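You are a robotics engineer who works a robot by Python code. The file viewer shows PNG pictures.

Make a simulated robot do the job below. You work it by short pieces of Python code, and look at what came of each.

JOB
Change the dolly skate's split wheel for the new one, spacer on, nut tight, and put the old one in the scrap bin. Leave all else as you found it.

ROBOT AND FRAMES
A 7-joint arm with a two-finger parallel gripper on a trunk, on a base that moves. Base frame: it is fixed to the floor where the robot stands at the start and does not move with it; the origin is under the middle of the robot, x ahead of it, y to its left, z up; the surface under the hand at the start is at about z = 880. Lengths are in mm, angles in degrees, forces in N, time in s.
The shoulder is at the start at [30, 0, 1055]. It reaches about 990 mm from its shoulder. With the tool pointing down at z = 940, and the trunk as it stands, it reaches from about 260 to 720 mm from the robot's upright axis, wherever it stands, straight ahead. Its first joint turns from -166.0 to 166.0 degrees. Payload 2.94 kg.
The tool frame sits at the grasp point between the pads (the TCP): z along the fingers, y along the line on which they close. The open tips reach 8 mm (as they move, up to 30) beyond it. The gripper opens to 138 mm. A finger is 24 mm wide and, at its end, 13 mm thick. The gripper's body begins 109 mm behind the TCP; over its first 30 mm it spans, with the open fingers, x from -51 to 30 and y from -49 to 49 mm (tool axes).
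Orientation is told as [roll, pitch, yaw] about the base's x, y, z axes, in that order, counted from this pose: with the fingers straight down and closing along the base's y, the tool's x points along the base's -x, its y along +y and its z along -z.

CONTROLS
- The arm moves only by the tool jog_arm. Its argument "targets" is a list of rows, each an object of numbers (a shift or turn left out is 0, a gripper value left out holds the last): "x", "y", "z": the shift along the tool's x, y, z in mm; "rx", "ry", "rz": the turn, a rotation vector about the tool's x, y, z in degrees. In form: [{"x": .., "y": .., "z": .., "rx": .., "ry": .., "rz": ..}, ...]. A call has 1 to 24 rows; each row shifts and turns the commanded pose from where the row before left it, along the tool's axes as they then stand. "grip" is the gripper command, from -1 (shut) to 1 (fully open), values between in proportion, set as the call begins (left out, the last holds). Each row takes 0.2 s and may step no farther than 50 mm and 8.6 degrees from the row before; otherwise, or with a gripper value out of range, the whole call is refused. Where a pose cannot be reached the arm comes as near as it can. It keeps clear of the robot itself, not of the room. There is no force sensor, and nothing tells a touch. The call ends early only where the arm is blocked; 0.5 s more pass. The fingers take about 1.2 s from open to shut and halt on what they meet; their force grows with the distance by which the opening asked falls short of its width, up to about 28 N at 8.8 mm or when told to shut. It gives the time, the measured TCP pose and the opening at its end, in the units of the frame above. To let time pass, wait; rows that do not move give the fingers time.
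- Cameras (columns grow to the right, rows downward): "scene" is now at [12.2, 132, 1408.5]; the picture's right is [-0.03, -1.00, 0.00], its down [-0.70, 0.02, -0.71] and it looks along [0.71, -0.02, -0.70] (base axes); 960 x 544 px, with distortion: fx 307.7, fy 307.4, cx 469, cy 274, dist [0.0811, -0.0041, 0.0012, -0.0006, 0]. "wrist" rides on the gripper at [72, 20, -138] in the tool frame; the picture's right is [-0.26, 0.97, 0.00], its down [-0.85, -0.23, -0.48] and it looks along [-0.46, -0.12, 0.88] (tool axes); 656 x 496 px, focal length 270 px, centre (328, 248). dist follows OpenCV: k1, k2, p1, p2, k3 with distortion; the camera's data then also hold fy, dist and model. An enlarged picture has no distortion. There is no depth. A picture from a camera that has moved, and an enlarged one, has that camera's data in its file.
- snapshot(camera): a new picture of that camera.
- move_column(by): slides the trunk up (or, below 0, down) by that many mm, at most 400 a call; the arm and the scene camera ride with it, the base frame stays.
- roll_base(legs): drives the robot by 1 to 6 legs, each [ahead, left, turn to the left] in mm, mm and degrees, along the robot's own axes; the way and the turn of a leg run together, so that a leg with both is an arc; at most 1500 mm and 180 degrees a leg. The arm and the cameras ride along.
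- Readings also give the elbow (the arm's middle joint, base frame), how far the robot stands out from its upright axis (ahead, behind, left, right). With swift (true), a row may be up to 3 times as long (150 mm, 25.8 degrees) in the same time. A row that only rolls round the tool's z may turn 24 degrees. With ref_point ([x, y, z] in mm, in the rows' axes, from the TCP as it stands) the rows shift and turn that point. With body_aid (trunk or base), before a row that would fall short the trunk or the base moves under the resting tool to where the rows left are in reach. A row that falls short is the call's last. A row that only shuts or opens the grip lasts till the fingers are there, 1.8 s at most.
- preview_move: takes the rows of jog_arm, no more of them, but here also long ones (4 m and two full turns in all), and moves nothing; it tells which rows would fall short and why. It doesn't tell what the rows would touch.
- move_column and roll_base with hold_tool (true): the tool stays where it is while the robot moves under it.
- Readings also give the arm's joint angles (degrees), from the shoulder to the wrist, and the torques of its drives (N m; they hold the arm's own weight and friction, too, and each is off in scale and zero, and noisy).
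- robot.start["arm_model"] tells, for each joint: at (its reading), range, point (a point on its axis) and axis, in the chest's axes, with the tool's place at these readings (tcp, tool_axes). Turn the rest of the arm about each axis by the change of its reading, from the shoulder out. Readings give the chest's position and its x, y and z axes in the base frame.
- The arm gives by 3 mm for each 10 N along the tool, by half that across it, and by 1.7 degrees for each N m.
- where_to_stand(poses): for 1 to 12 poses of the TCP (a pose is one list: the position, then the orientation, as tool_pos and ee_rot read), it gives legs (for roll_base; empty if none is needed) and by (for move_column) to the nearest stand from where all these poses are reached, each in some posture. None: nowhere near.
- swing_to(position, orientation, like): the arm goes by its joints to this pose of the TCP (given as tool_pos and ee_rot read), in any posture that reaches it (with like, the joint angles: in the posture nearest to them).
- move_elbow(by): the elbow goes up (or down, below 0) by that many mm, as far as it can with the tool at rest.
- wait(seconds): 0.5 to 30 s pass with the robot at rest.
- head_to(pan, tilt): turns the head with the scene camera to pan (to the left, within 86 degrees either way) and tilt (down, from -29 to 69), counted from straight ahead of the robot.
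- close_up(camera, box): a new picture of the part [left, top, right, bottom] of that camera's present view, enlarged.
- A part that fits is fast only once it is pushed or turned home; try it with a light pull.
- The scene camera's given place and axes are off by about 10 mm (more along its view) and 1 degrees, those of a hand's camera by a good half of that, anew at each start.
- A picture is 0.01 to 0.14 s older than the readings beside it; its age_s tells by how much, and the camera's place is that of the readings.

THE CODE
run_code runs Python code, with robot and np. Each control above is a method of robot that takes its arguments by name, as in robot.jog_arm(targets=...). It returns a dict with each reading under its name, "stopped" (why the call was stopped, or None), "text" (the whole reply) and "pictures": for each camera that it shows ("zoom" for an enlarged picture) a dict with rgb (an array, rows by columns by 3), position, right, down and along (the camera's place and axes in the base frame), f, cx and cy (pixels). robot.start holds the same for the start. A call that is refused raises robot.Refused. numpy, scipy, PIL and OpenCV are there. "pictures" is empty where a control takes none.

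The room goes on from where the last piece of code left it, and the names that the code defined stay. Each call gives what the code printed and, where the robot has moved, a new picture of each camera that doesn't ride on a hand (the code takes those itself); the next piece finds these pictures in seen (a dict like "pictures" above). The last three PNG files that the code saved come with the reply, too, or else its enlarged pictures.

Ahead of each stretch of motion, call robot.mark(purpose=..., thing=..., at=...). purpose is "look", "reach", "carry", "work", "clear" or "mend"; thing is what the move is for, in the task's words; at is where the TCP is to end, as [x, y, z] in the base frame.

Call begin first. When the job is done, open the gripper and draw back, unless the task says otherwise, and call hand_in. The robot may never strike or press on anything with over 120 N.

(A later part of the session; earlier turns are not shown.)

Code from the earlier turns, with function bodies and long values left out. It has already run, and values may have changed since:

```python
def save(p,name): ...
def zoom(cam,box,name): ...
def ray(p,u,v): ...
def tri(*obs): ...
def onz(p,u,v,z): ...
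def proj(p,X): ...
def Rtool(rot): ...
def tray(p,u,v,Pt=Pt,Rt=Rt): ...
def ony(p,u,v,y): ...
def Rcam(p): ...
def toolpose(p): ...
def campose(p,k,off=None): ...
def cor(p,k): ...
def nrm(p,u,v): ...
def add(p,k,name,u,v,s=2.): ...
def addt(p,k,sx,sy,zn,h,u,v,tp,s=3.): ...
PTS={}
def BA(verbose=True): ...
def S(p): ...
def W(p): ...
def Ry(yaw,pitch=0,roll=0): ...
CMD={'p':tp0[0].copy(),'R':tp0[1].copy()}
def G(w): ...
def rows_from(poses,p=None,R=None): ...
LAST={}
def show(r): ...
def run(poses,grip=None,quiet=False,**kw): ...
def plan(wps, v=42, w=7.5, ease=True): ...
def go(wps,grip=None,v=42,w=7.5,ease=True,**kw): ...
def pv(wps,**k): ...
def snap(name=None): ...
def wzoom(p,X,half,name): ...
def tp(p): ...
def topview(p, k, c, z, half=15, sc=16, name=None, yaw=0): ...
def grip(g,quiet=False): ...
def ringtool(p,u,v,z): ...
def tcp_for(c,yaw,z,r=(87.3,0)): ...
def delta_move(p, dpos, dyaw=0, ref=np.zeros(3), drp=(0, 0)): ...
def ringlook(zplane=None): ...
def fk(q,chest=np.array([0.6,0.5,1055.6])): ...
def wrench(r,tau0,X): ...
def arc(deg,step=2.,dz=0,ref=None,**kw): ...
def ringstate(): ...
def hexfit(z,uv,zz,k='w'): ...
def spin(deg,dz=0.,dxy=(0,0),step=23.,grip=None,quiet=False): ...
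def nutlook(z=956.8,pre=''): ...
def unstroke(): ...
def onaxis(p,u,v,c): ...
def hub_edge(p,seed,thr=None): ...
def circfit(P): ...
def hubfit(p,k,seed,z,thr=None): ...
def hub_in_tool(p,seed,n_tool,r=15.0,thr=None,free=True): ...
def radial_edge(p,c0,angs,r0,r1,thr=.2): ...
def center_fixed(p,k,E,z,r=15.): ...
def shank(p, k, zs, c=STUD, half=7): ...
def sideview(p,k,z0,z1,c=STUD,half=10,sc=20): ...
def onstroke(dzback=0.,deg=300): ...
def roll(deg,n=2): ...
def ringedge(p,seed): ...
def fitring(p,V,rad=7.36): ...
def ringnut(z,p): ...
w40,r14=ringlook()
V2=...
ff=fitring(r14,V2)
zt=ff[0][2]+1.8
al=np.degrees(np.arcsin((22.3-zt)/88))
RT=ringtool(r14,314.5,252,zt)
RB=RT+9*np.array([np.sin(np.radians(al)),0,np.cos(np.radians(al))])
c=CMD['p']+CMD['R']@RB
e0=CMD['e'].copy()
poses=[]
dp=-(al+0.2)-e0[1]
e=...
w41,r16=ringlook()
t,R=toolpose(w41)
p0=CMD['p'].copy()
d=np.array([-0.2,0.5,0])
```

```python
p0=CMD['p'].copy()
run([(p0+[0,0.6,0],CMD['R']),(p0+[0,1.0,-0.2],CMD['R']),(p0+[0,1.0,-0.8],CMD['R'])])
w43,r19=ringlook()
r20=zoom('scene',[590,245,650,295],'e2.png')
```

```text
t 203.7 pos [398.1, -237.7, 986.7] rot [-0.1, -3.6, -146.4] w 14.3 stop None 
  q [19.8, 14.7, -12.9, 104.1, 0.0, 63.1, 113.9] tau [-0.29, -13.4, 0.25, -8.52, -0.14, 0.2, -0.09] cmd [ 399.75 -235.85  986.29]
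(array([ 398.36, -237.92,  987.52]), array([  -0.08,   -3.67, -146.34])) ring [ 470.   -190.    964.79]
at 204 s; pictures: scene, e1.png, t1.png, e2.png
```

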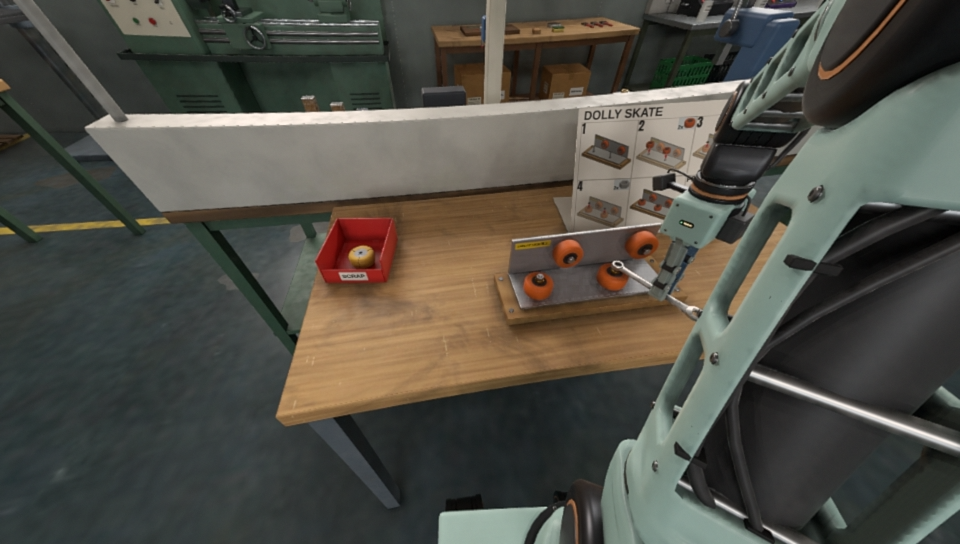

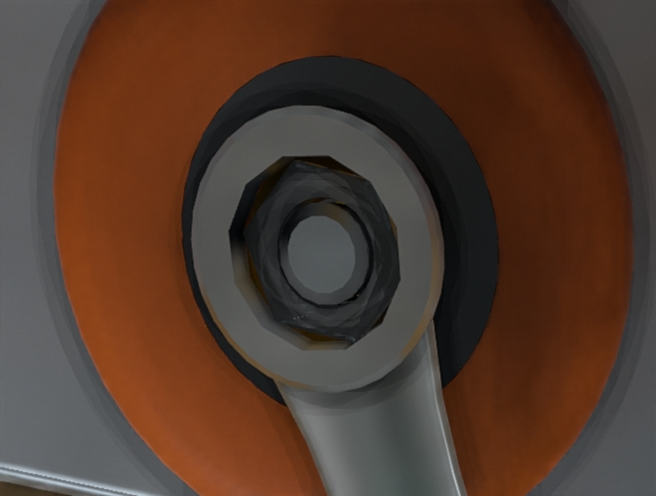

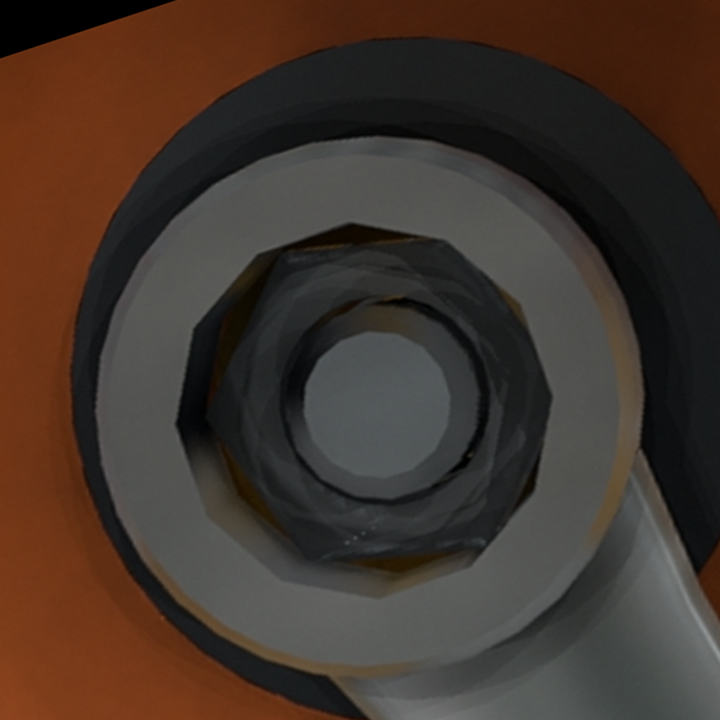

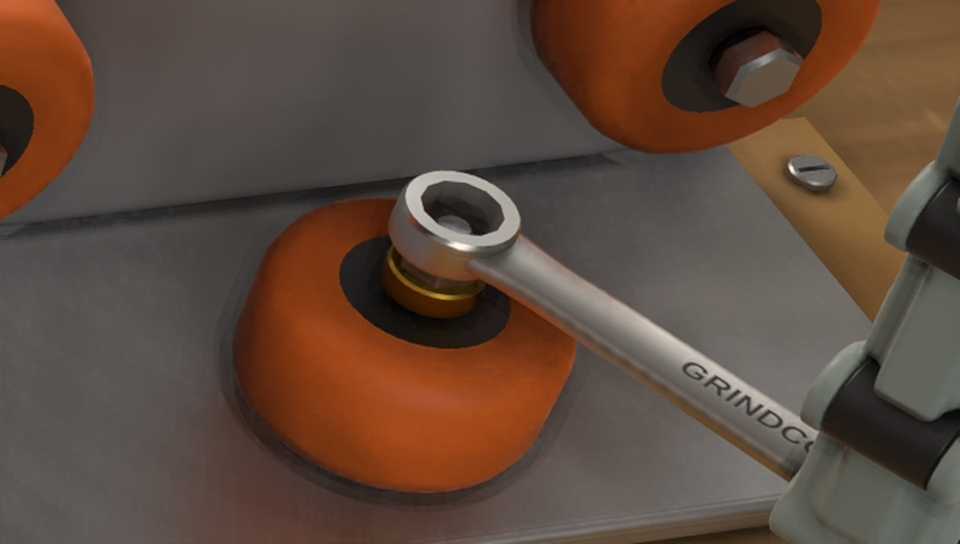

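```python
go([(CMD['p']+[0,0,-4.6],CMD['e'])],v=2)
w44,r21=ringlook()
r22=zoom('scene',[590,245,650,295],'e2.png')
tau0=np.array(LAST['r']['joint torques'])
```

```text
t 204.8 pos [400.0, -237.8, 981.1] rot [-0.1, -3.5, -146.3] w 14.3 stop None 
  q [19.9, 15.0, -12.9, 104.5, 0.1, 62.4, 113.9] tau [-0.51, -13.61, 0.56, -7.93, -0.07, 0.06, -0.07] cmd [ 399.75 -235.85  981.69]
(array([ 399.16, -237.48,  981.94]), array([  -0.13,   -3.6 , -146.44])) ring [ 470.9  -189.65  959.32]
at 205 s; pictures: scene, e1.png, t1.png, e2.png
```

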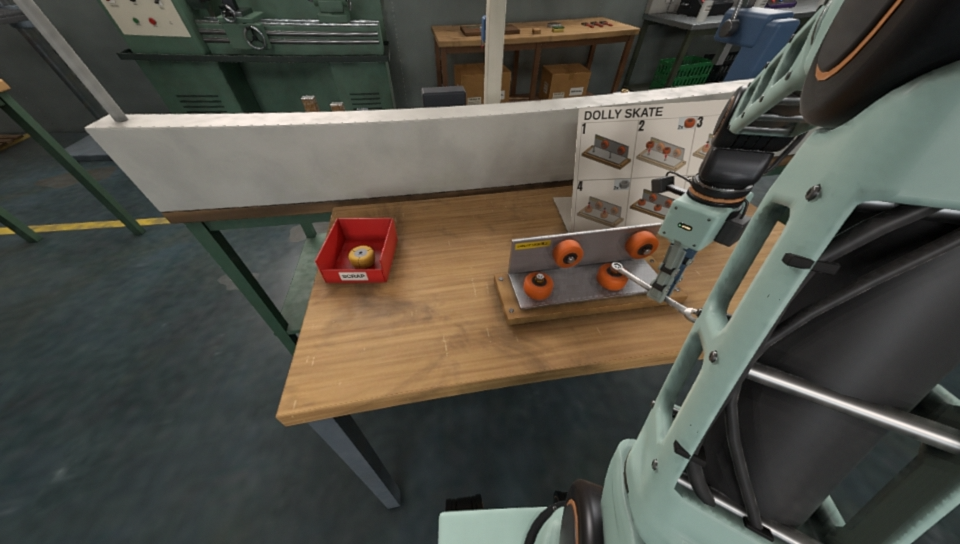

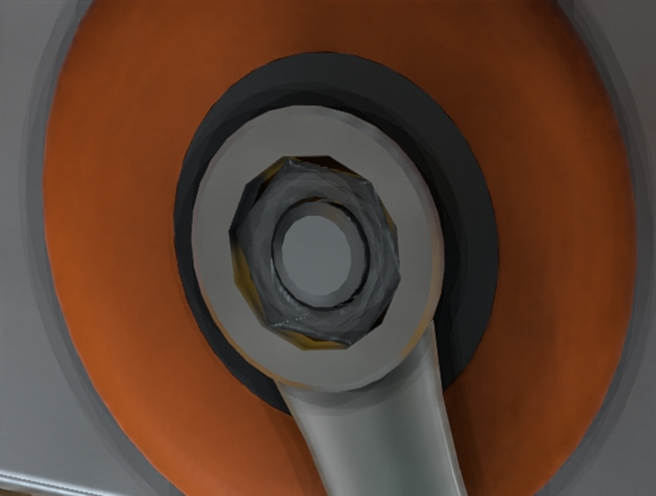

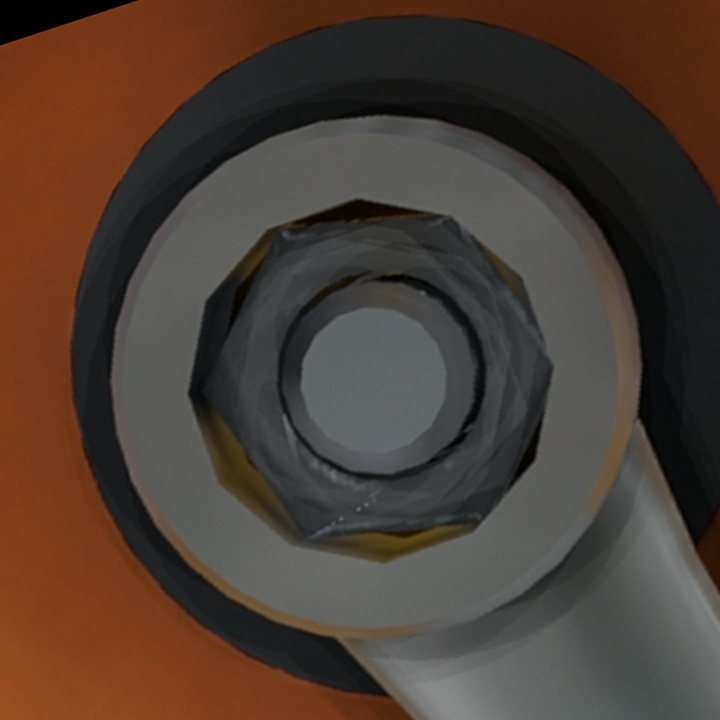

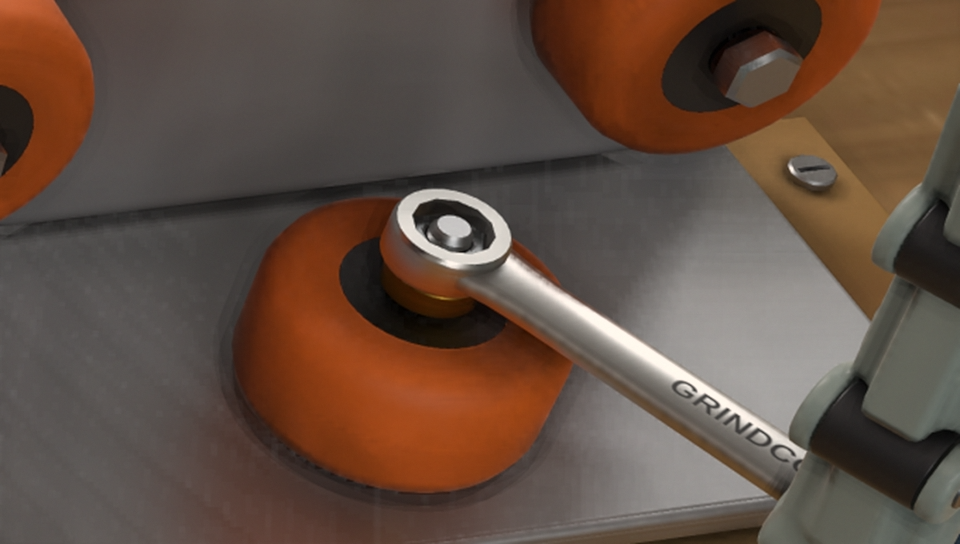

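```python
def nuttorque(r,tau0):
    p,R,ax,pt=fk(r['joint angles'],np.array(r['chest position']));X=p+R@RT
    J=np.c_[np.cross(ax,(X-pt)/1000)[:,:2],ax[:,2]];d=np.array(r['joint torques'])-tau0
    i=[0,4,5,6];wg=np.array([2,8,8,20.])
    return np.linalg.lstsq(J[i]*wg[:,None],d[i]*wg,rcond=None)[0]
old={'joint angles':[7.6,11.1,-25.9,110.5,6.1,60.4,129.6],'chest position':[.6,.5,1055.6],'joint torques':[1.27,-11.82,-1.51,-10.36,-1.61,-2.29,-0.83]}
T0=np.array([-0.1,0,0,0,-0.08,0.05,-0.1])
print('loosening, 3.5 deg in:',nuttorque(old,T0))
robot.mark(purpose='work',thing='nut (tighten with the spanner)',at=list(map(float,tcp_for(PTS['stud'],-179,982,RT))))
r=arc(-24,3.,ref=RB);print(nuttorque(r,T0))
w45,r23=ringlook()
```

```text
loosening, 3.5 deg in: [ 3.85 -8.47  1.53]
t 206.8 pos [384.9, -209.2, 983.3] rot [0.7, -3.5, -169.0] w 14.7 stop None 
  q [14.8, 11.5, -15.3, 109.1, 0.2, 61.9, 139.0] tau [-2.92, -11.64, 2.99, -4.29, 1.92, 2.04, 0.54] cmd [ 386.37 -202.59  981.69]
[-2.39  9.17 -1.46]
(array([ 387.33, -206.74,  983.23]), array([   0.7 ,   -3.44, -169.2 ])) ring [ 472.1  -190.61  960.85]
at 207 s; pictures: scene, e1.png, t1.png
```

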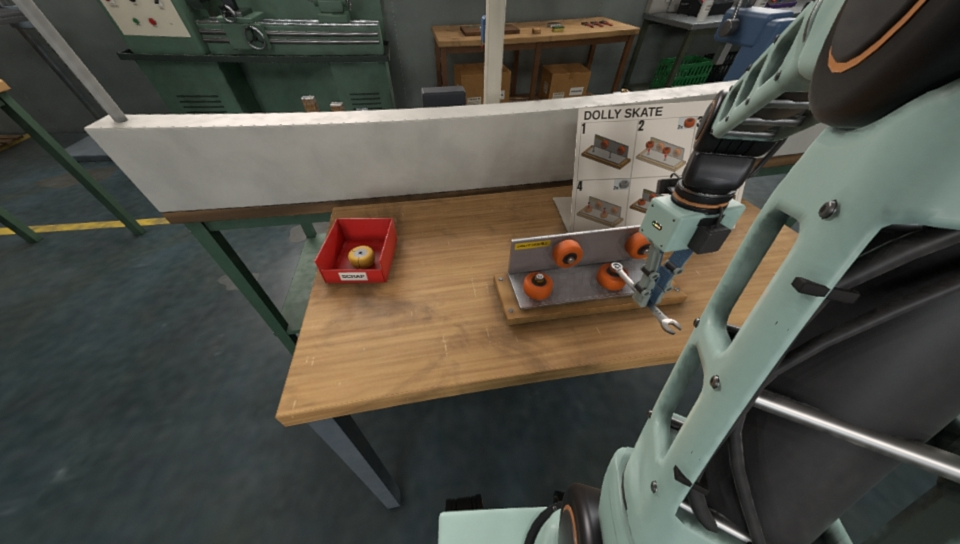

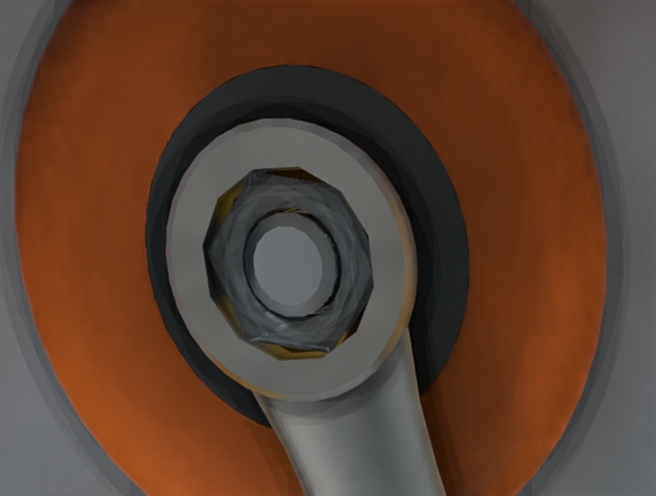

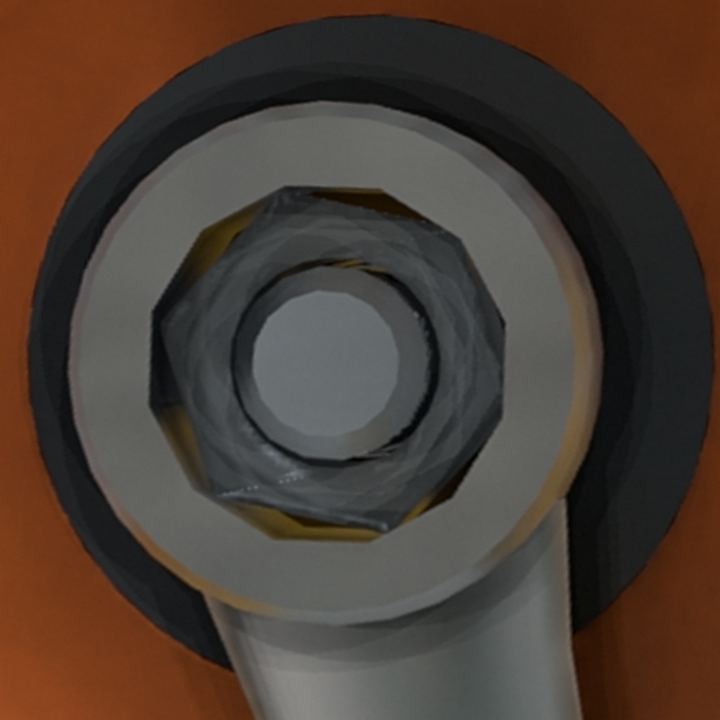

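```python
r=arc(-13,2.2,ref=RB);print(nuttorque(r,T0))
w46,r24=ringlook()
```

```text
t 208.3 pos [385.6, -197.4, 981.9] rot [1.8, -3.2, 177.8] w 17.0 stop None 
  q [12.0, 10.5, -16.3, 110.4, -0.3, 61.6, 154.1] tau [-8.53, -10.7, 9.22, -1.99, 5.47, 4.42, 0.74] cmd [ 385.21 -183.1   981.69]
[-3.47 24.8  -2.98]
(array([ 386.02, -196.79,  982.73]), array([  1.78,  -3.31, 177.69])) ring [ 472.26 -200.64  960.55]
at 208 s; pictures: scene, e1.png, t1.png
```

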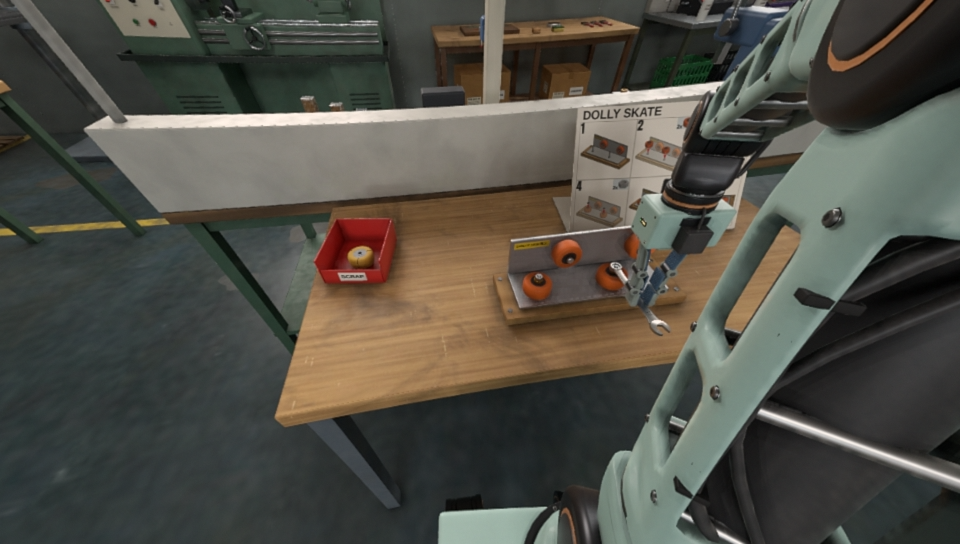

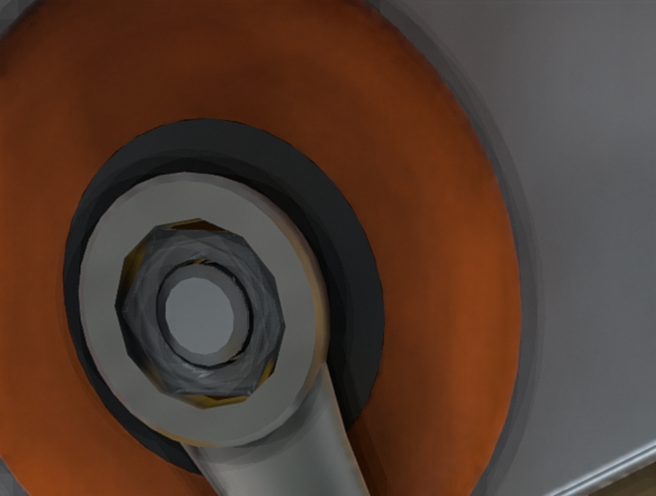

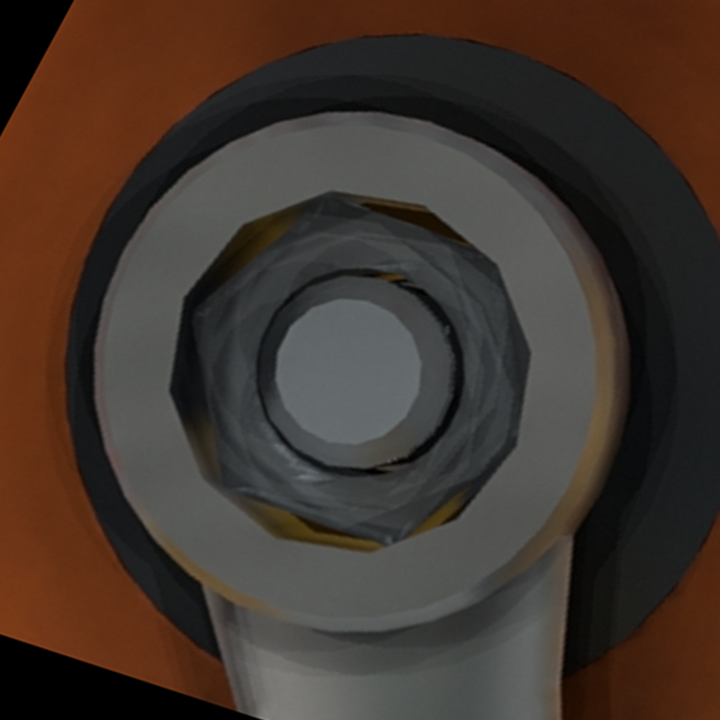

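```python
robot.mark(purpose='clear',thing='spanner off the nut',at=list(map(float,tcp_for(PTS['stud'],-173.8,982,RT))))
r=arc(9.5,2.5,ref=RB);print(nuttorque(r,T0))
w47,r25=ringlook()
r26=zoom('scene',[590,245,690,340],'e2.png')
```

```text
t 209.4 pos [385.1, -198.4, 981.7] rot [0.3, -3.4, -174.2] w 14.5 stop None 
  q [13.7, 11.2, -15.8, 109.7, 0.8, 62.2, 144.6] tau [-2.06, -11.13, 2.25, -7.33, 0.74, 0.24, -0.12] cmd [ 385.63 -197.38  981.69]
[ 1.13  3.28 -0.25]
(array([ 385.06, -198.54,  982.47]), array([   0.33,   -3.52, -174.39])) ring [ 470.89 -190.05  959.96]
at 209 s; pictures: scene, e1.png, t1.png, e2.png
```

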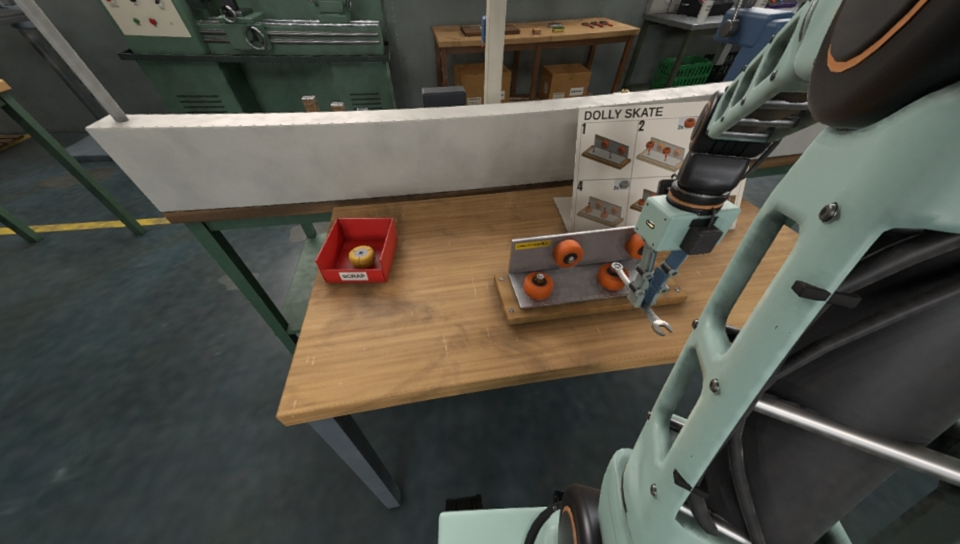

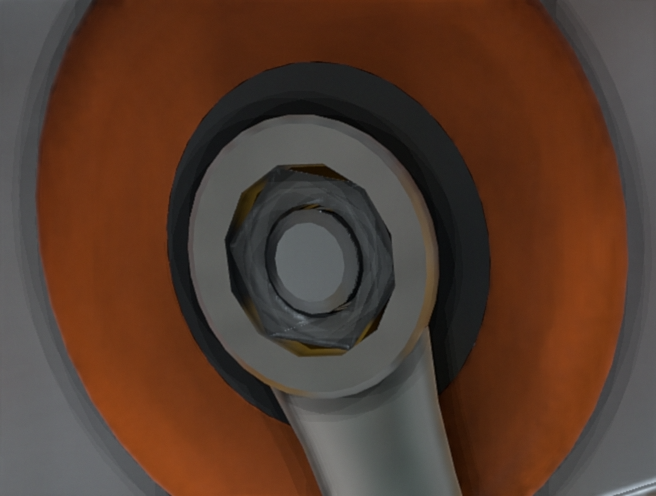

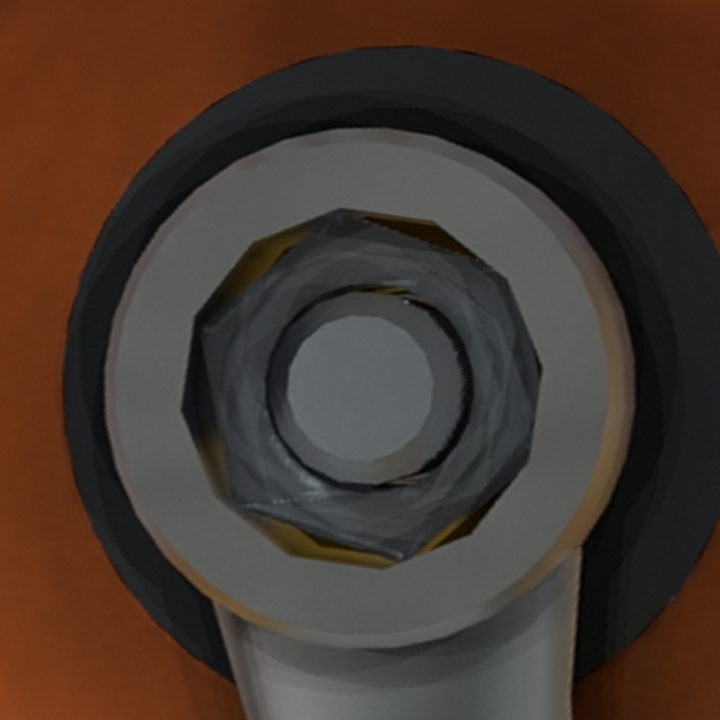

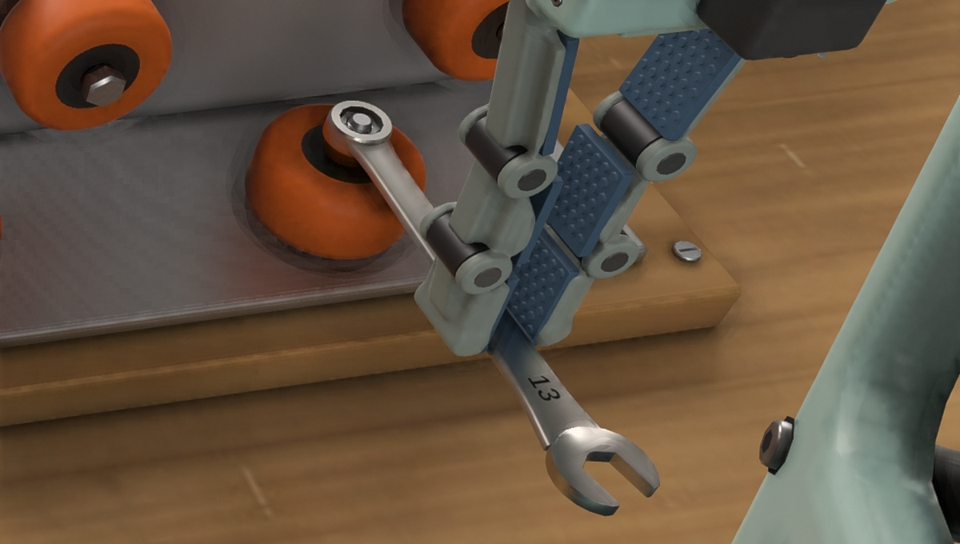

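```python
p0=CMD['p'].copy();e0=CMD['e'].copy()
robot.mark(purpose='carry',thing='spanner',at=[562.5,122.6,911])
wp=delta_move(w47,[0,-0.3,14],1.0,RB)
go([wp],v=5,ease=False,quiet=True)
w48,r27=ringlook()
pit=e0[1];hp2=np.array([562.7,124.0,910.0]);he2=np.array([0.1,pit,0.45])
wps=[(CMD['p']+[0,8,38],[0,pit,-169]),([415,-90,1048],[0,pit,-115]),([505,85,1030],[0,pit,-25]),(hp2+[-3,-1,45],he2+[0,0,-2]),(hp2+[0,0,6],he2)]
go(wps,w=8.2)
w49=snap('w.png');print(tp(w49))
s5=zoom('scene',[430,240,500,305],'e2.png')
```

```text
(array([ 384.91, -200.12,  990.72]), array([   0.05,   -3.41, -172.58])) ring [ 470.46 -188.83  968.37]
t 215.6 pos [563.7, 122.1, 915.7] rot [0.2, -3.4, 0.2] w 0.2 stop None 
  q [-2.2, 32.2, 15.2, 90.7, -10.6, 55.0, 20.5] tau [-0.3, -18.4, 1.98, -8.02, -0.2, -0.1, -0.05] cmd [562.7 124.  916. ]
(array([563.36, 121.63, 917.28]), array([ 0.26, -3.66,  0.01]))
at 216 s; pictures: scene, t1.png, w.png, e2.png
```

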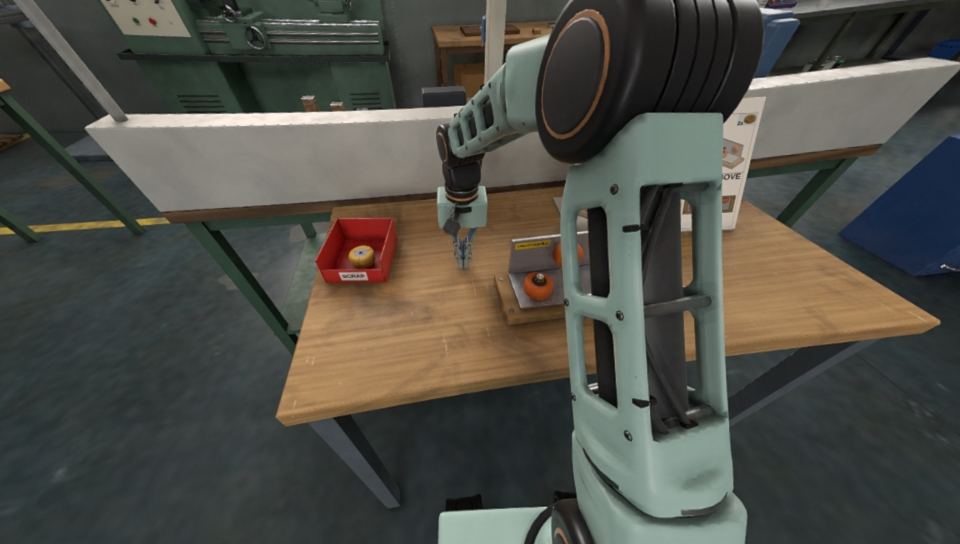

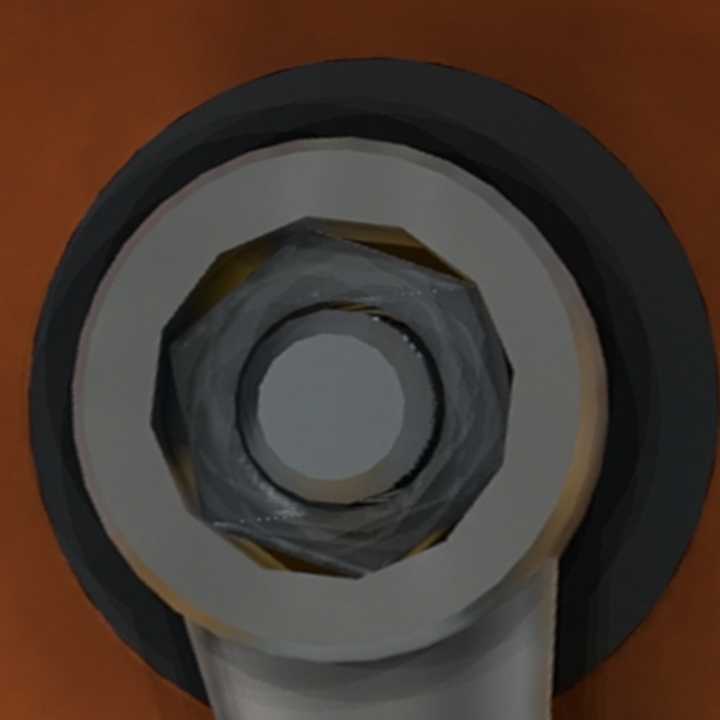

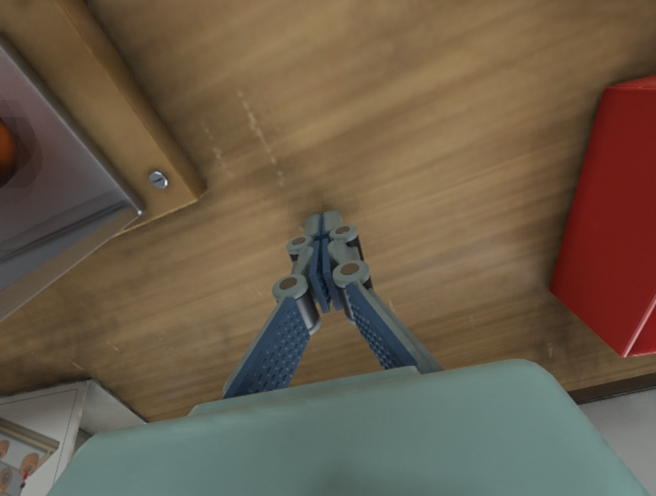

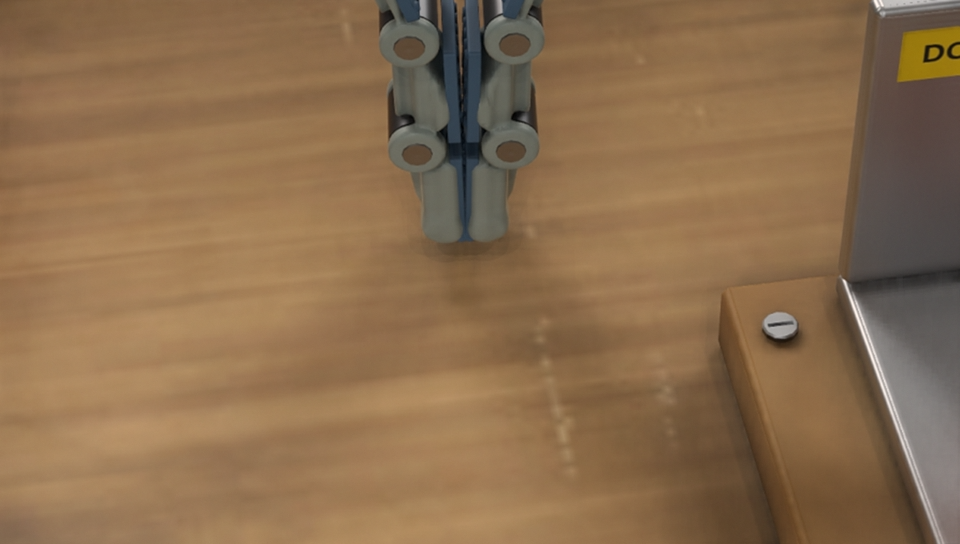

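```python
save(w48,'u0.png')
u1=zoom('scene',[540,220,780,380],'u1.png')
save(r27,'u2.png')
```

```text
at 216 s; pictures: u0.png, u1.png, u2.png
```

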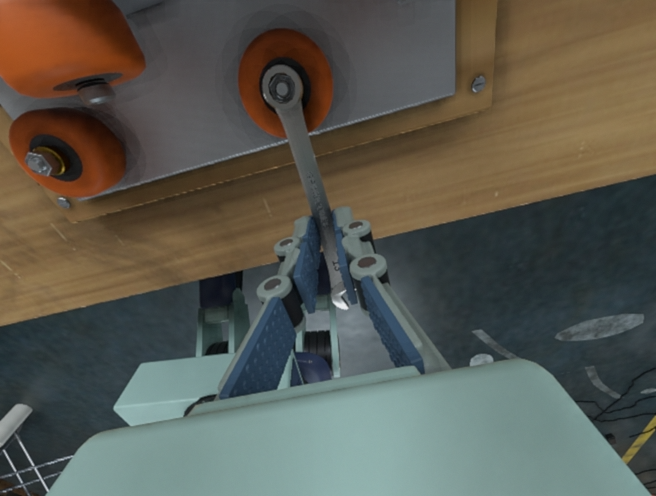

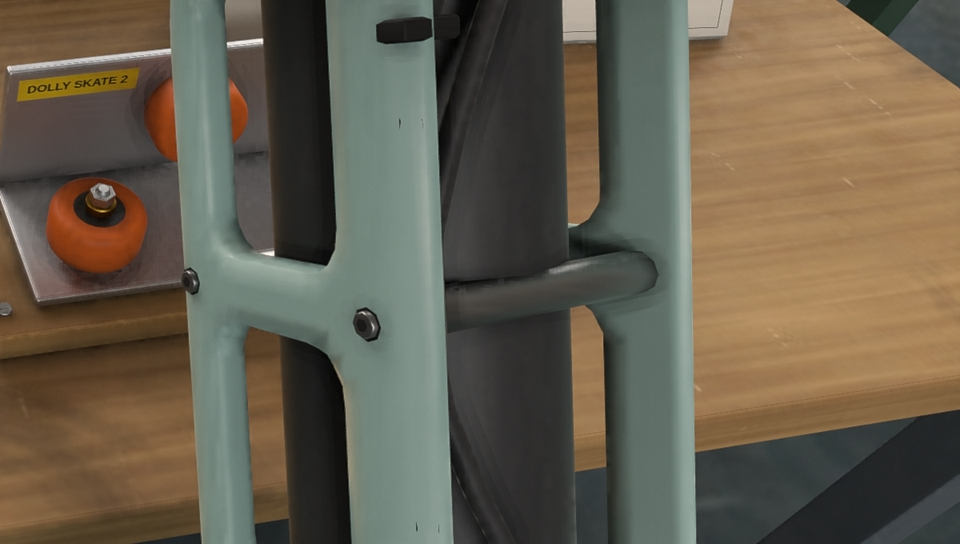

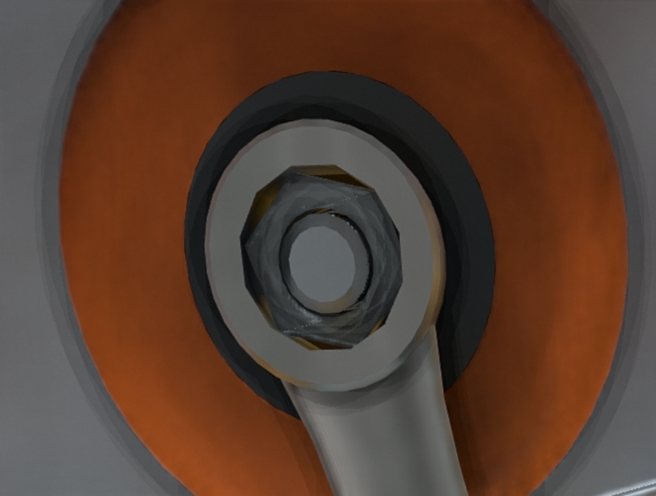

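```python
robot.mark(purpose='mend',thing='spanner',at=[390,-190,1050])
go([(CMD['p']+[-3,-2,55],[0,-2,-4]),([480,20,1055],[0,0,-65]),([405,-140,1062],[0,0,-145]),([388,-195,1050],[0,0,-170])],w=8.3,grip=G(34))
w50=snap('w.png');print(tp(w50))
u2=zoom('scene',[570,235,710,365],'u1.png')
```

```text
t 220.6 pos [387.1, -197.0, 1051.4] rot [-0.3, -0.1, -170.1] w 33.8 stop None 
  q [12.6, 5.6, -17.4, 104.4, 1.9, 70.5, 139.4] tau [0.01, -11.39, 0.37, -8.28, -0.19, 0.0, -0.13] cmd [ 388. -195. 1050.]
(array([ 387.92, -195.74, 1051.44]), array([  -0.2 ,   -0.05, -170.09]))
at 221 s; pictures: scene, w.png, u1.png
```

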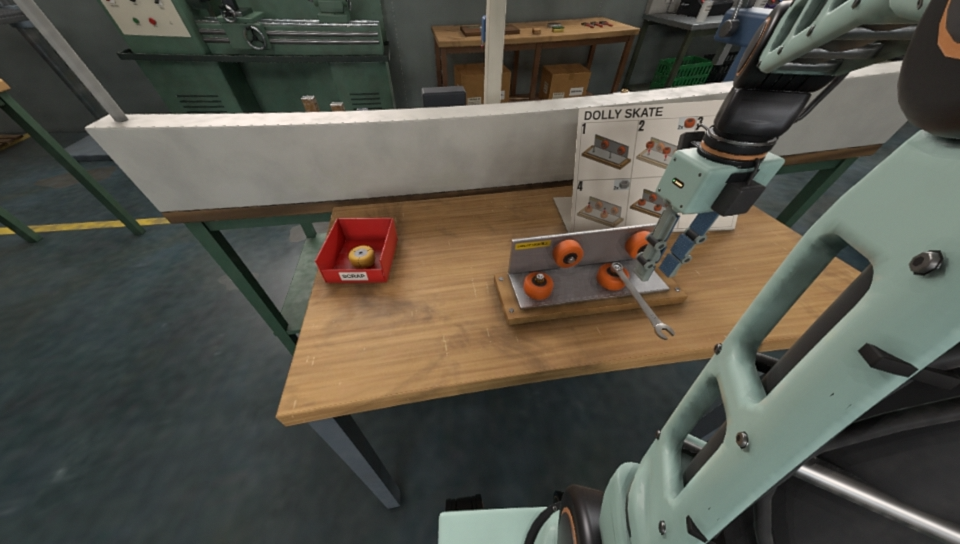

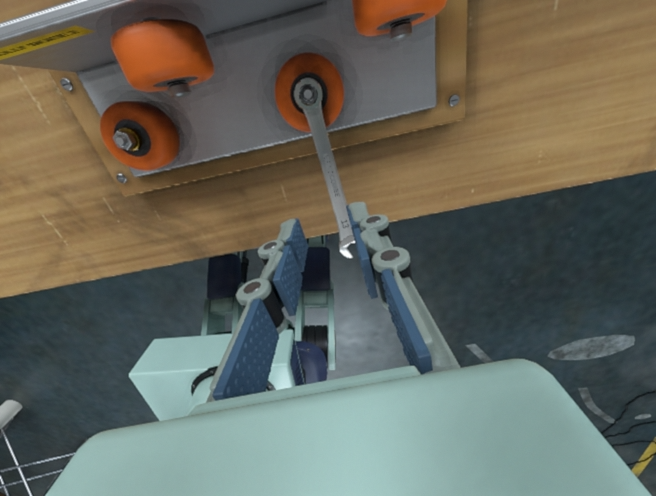

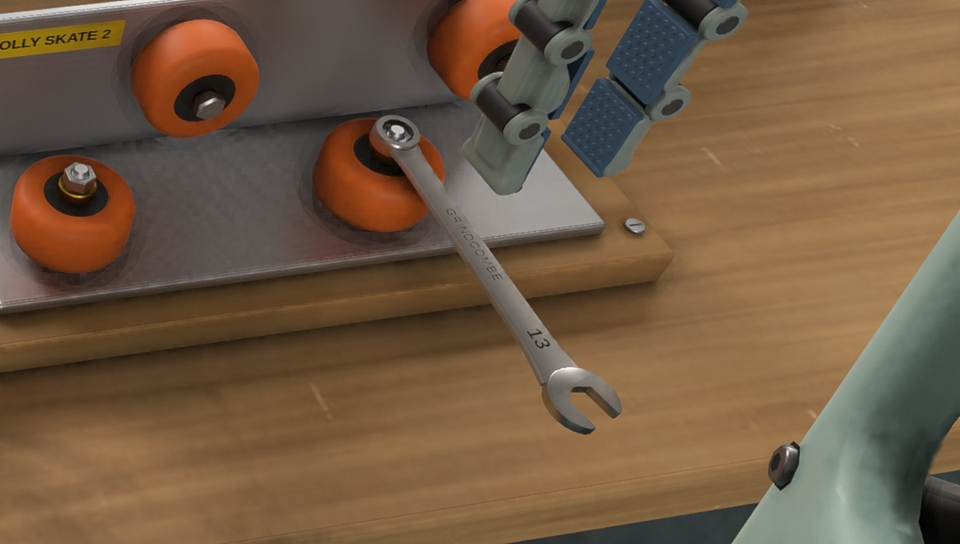

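```python
v1=zoom('wrist',[255,55,365,138],'v1.png')
v2=zoom('wrist',[285,175,400,265],'v2.png')
topview(v1,'w',PTS['stud'],956.6,15,24,'t1.png');
```

```text
at 221 s; pictures: v1.png, v2.png, t1.png
```

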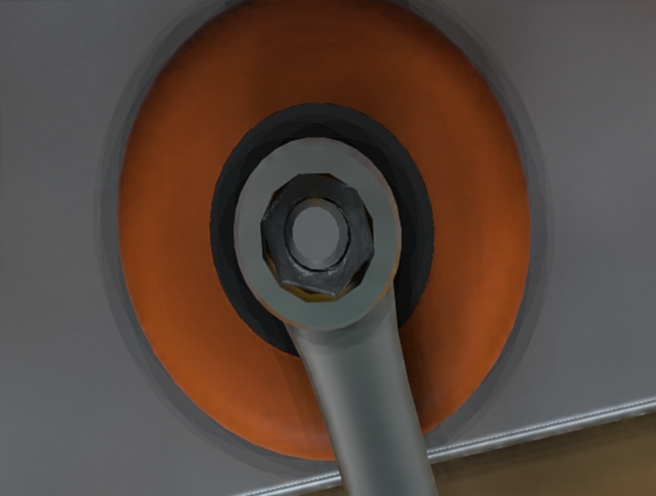

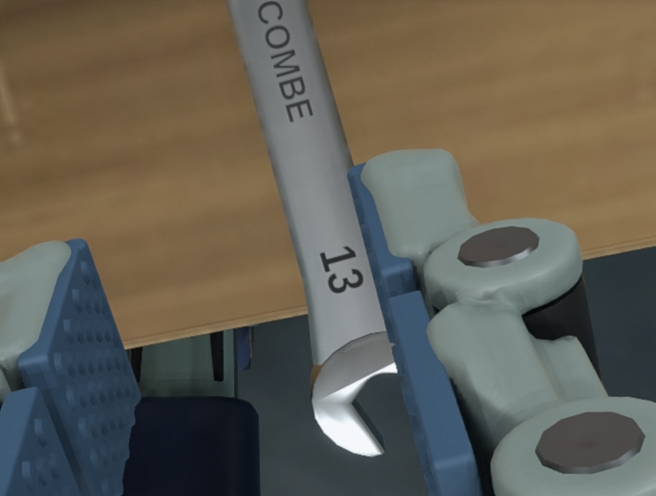

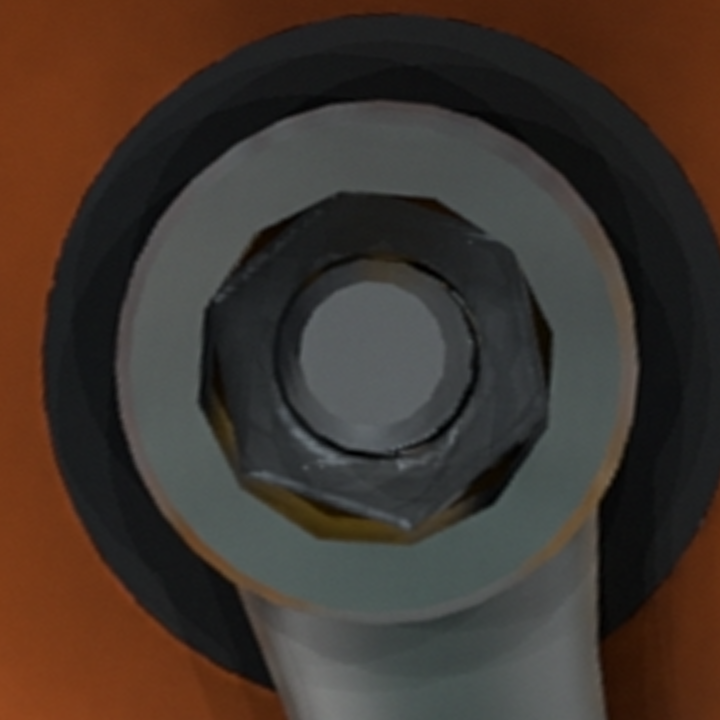

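```python
A,ea=tri((W(v1),318,238),(S(u2),397,133));B,eb=tri((W(v2),383,453),(S(u2),594,429));print(A,ea,B,eb)
d=B-A;L=np.linalg.norm(d);print(L,'az',np.degrees(np.arctan2(d[1],d[0])),'slope',np.degrees(np.arcsin(d[2]/L)))
d0=PTS['jawA']-PTS['ring'];print('flat on bench',np.linalg.norm(d0),np.degrees(np.arctan2(d0[1],d0[0])),np.degrees(np.arcsin(d0[2]/np.linalg.norm(d0))))
print('13 mark',tri((W(v2),341,270),(S(u2),539,338)))
for p,a,b,z in[(v1,(343,494),(434,474),951),(v2,(229,5),(305,-8),945),(v2,(283,190),(352,165),941)]:
    a_,b_=onz(W(p),*a,z),onz(W(p),*b,z);m=(a_+b_)/2;print(m,np.degrees(np.arctan2(m[1]-A[1],m[0]-A[0])))
```

```text
[ 471.18 -189.69  958.19] [0.2, 0.2] [ 312.62 -216.49  940.65] [0.2, 0.2]
161.7655504776789 az -170.4068360483882 slope -6.226289049758168
flat on bench 162.99572962688822 -0.7445573051690149 -1.7133801577220795
13 mark (array([ 355.35, -210.84,  946.11]), [0.01, 0.01])
[ 440.17 -195.35  951.  ] -169.6536360511947
[ 405.52 -201.84  945.  ] -169.5157488638068
[ 371.67 -207.96  941.  ] -169.59809708537205
at 221 s; pictures: none, as the robot has not moved
```

```python
RM=np.array([32.,0,24.3]);eg=np.array([0,4.5,-169.6]);Rg=Rtool(eg)
CEN=np.array([471.3,-189.3,953.7])
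g0=CEN-Rg@RM+[0.2,1.2,-0.4]
robot.mark(purpose='mend',thing='spanner',at=list(map(float,g0)))
go([(g0+[-8,-1,40],eg+[0,-1,0]),(g0+[0,0,12],eg)],v=22,grip=G(26))
w51=snap('w.png');print(tp(w51))
v3=zoom('wrist',[255,140,395,270],'v1.png')
t,R=toolpose(w51)
topview(v3,'w',t+R@[14,0,0],954,32,11,'t1.png',yaw=10.4);
```

```text
t 222.2 pos [438.3, -195.3, 988.6] rot [0.0, 4.1, -169.6] w 25.9 stop None 
  q [12.8, 13.2, -16.4, 106.1, 7.5, 58.1, 137.0] tau [-0.26, -12.62, 0.19, -8.48, 0.02, -0.08, -0.09] cmd [ 438.25 -194.2   987.01]
(array([ 438.17, -194.13,  989.15]), array([   0.1 ,    4.21, -169.57]))
at 222 s; pictures: scene, w.png, v1.png, t1.png
```

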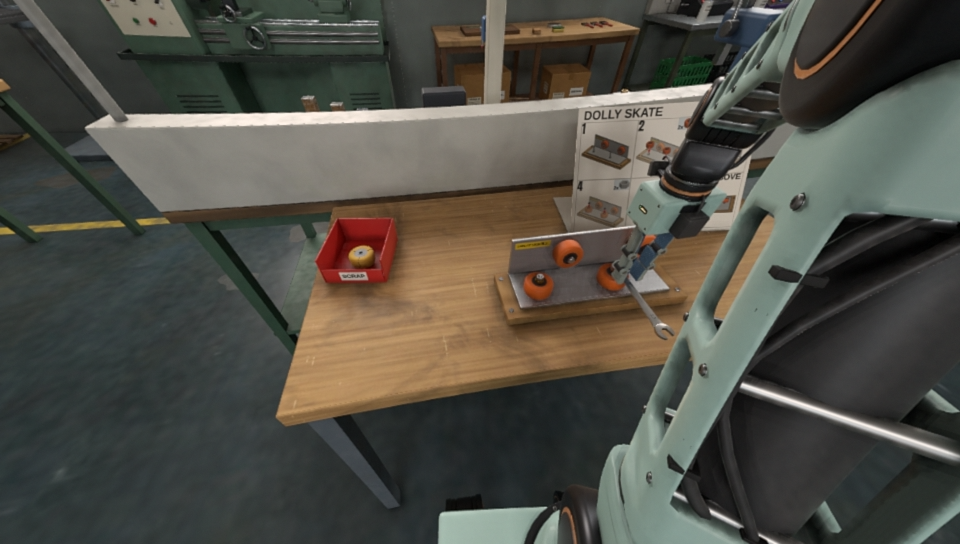

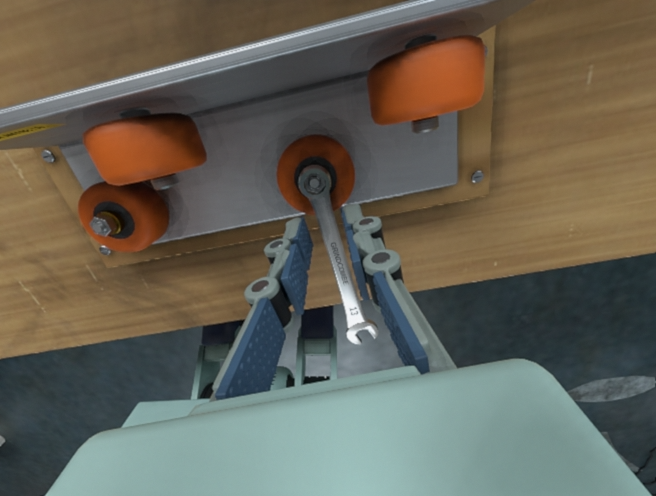

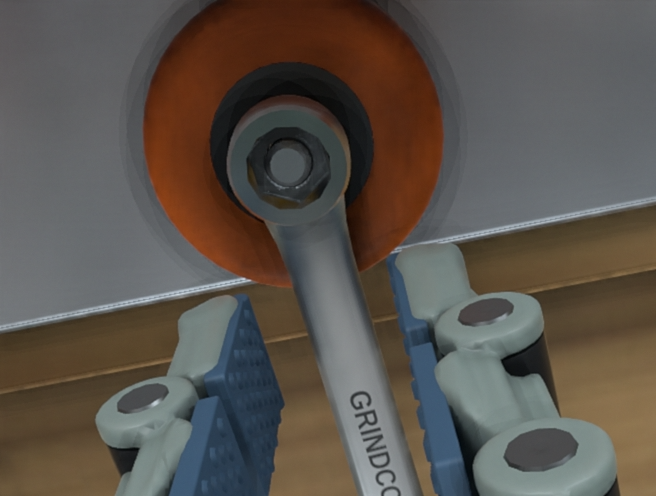

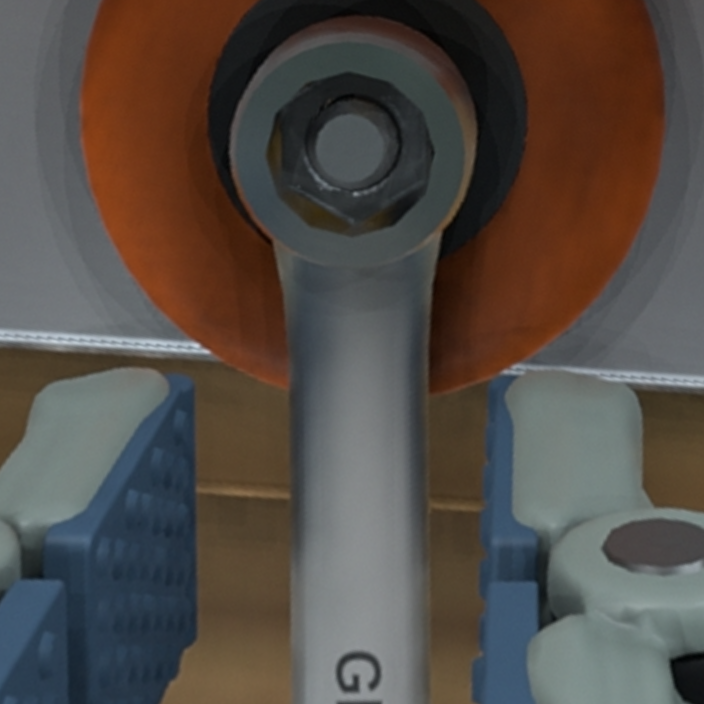

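```python
go([(g0+[0,-0.4,0],eg)],v=6)
w52=snap();print(tp(w52))
v4=zoom('wrist',[255,140,395,270],'v1.png')
t,R=toolpose(w52)
topview(v4,'w',t+R@[14,0,24],953,32,11,'t1.png',yaw=10.4);
v5=zoom('scene',[590,245,670,320],'v2.png')
```

```text
t 223.3 pos [438.2, -196.6, 976.5] rot [0.0, 4.1, -169.6] w 25.9 stop None 
  q [13.0, 14.1, -16.4, 107.1, 7.9, 56.3, 136.5] tau [-0.32, -13.6, 0.03, -7.79, -0.07, -0.11, -0.05] cmd [ 438.25 -194.6   975.01]
(array([ 437.08, -194.81,  976.65]), array([  -0.02,    4.15, -169.62]))
at 223 s; pictures: scene, v1.png, t1.png, v2.png
```

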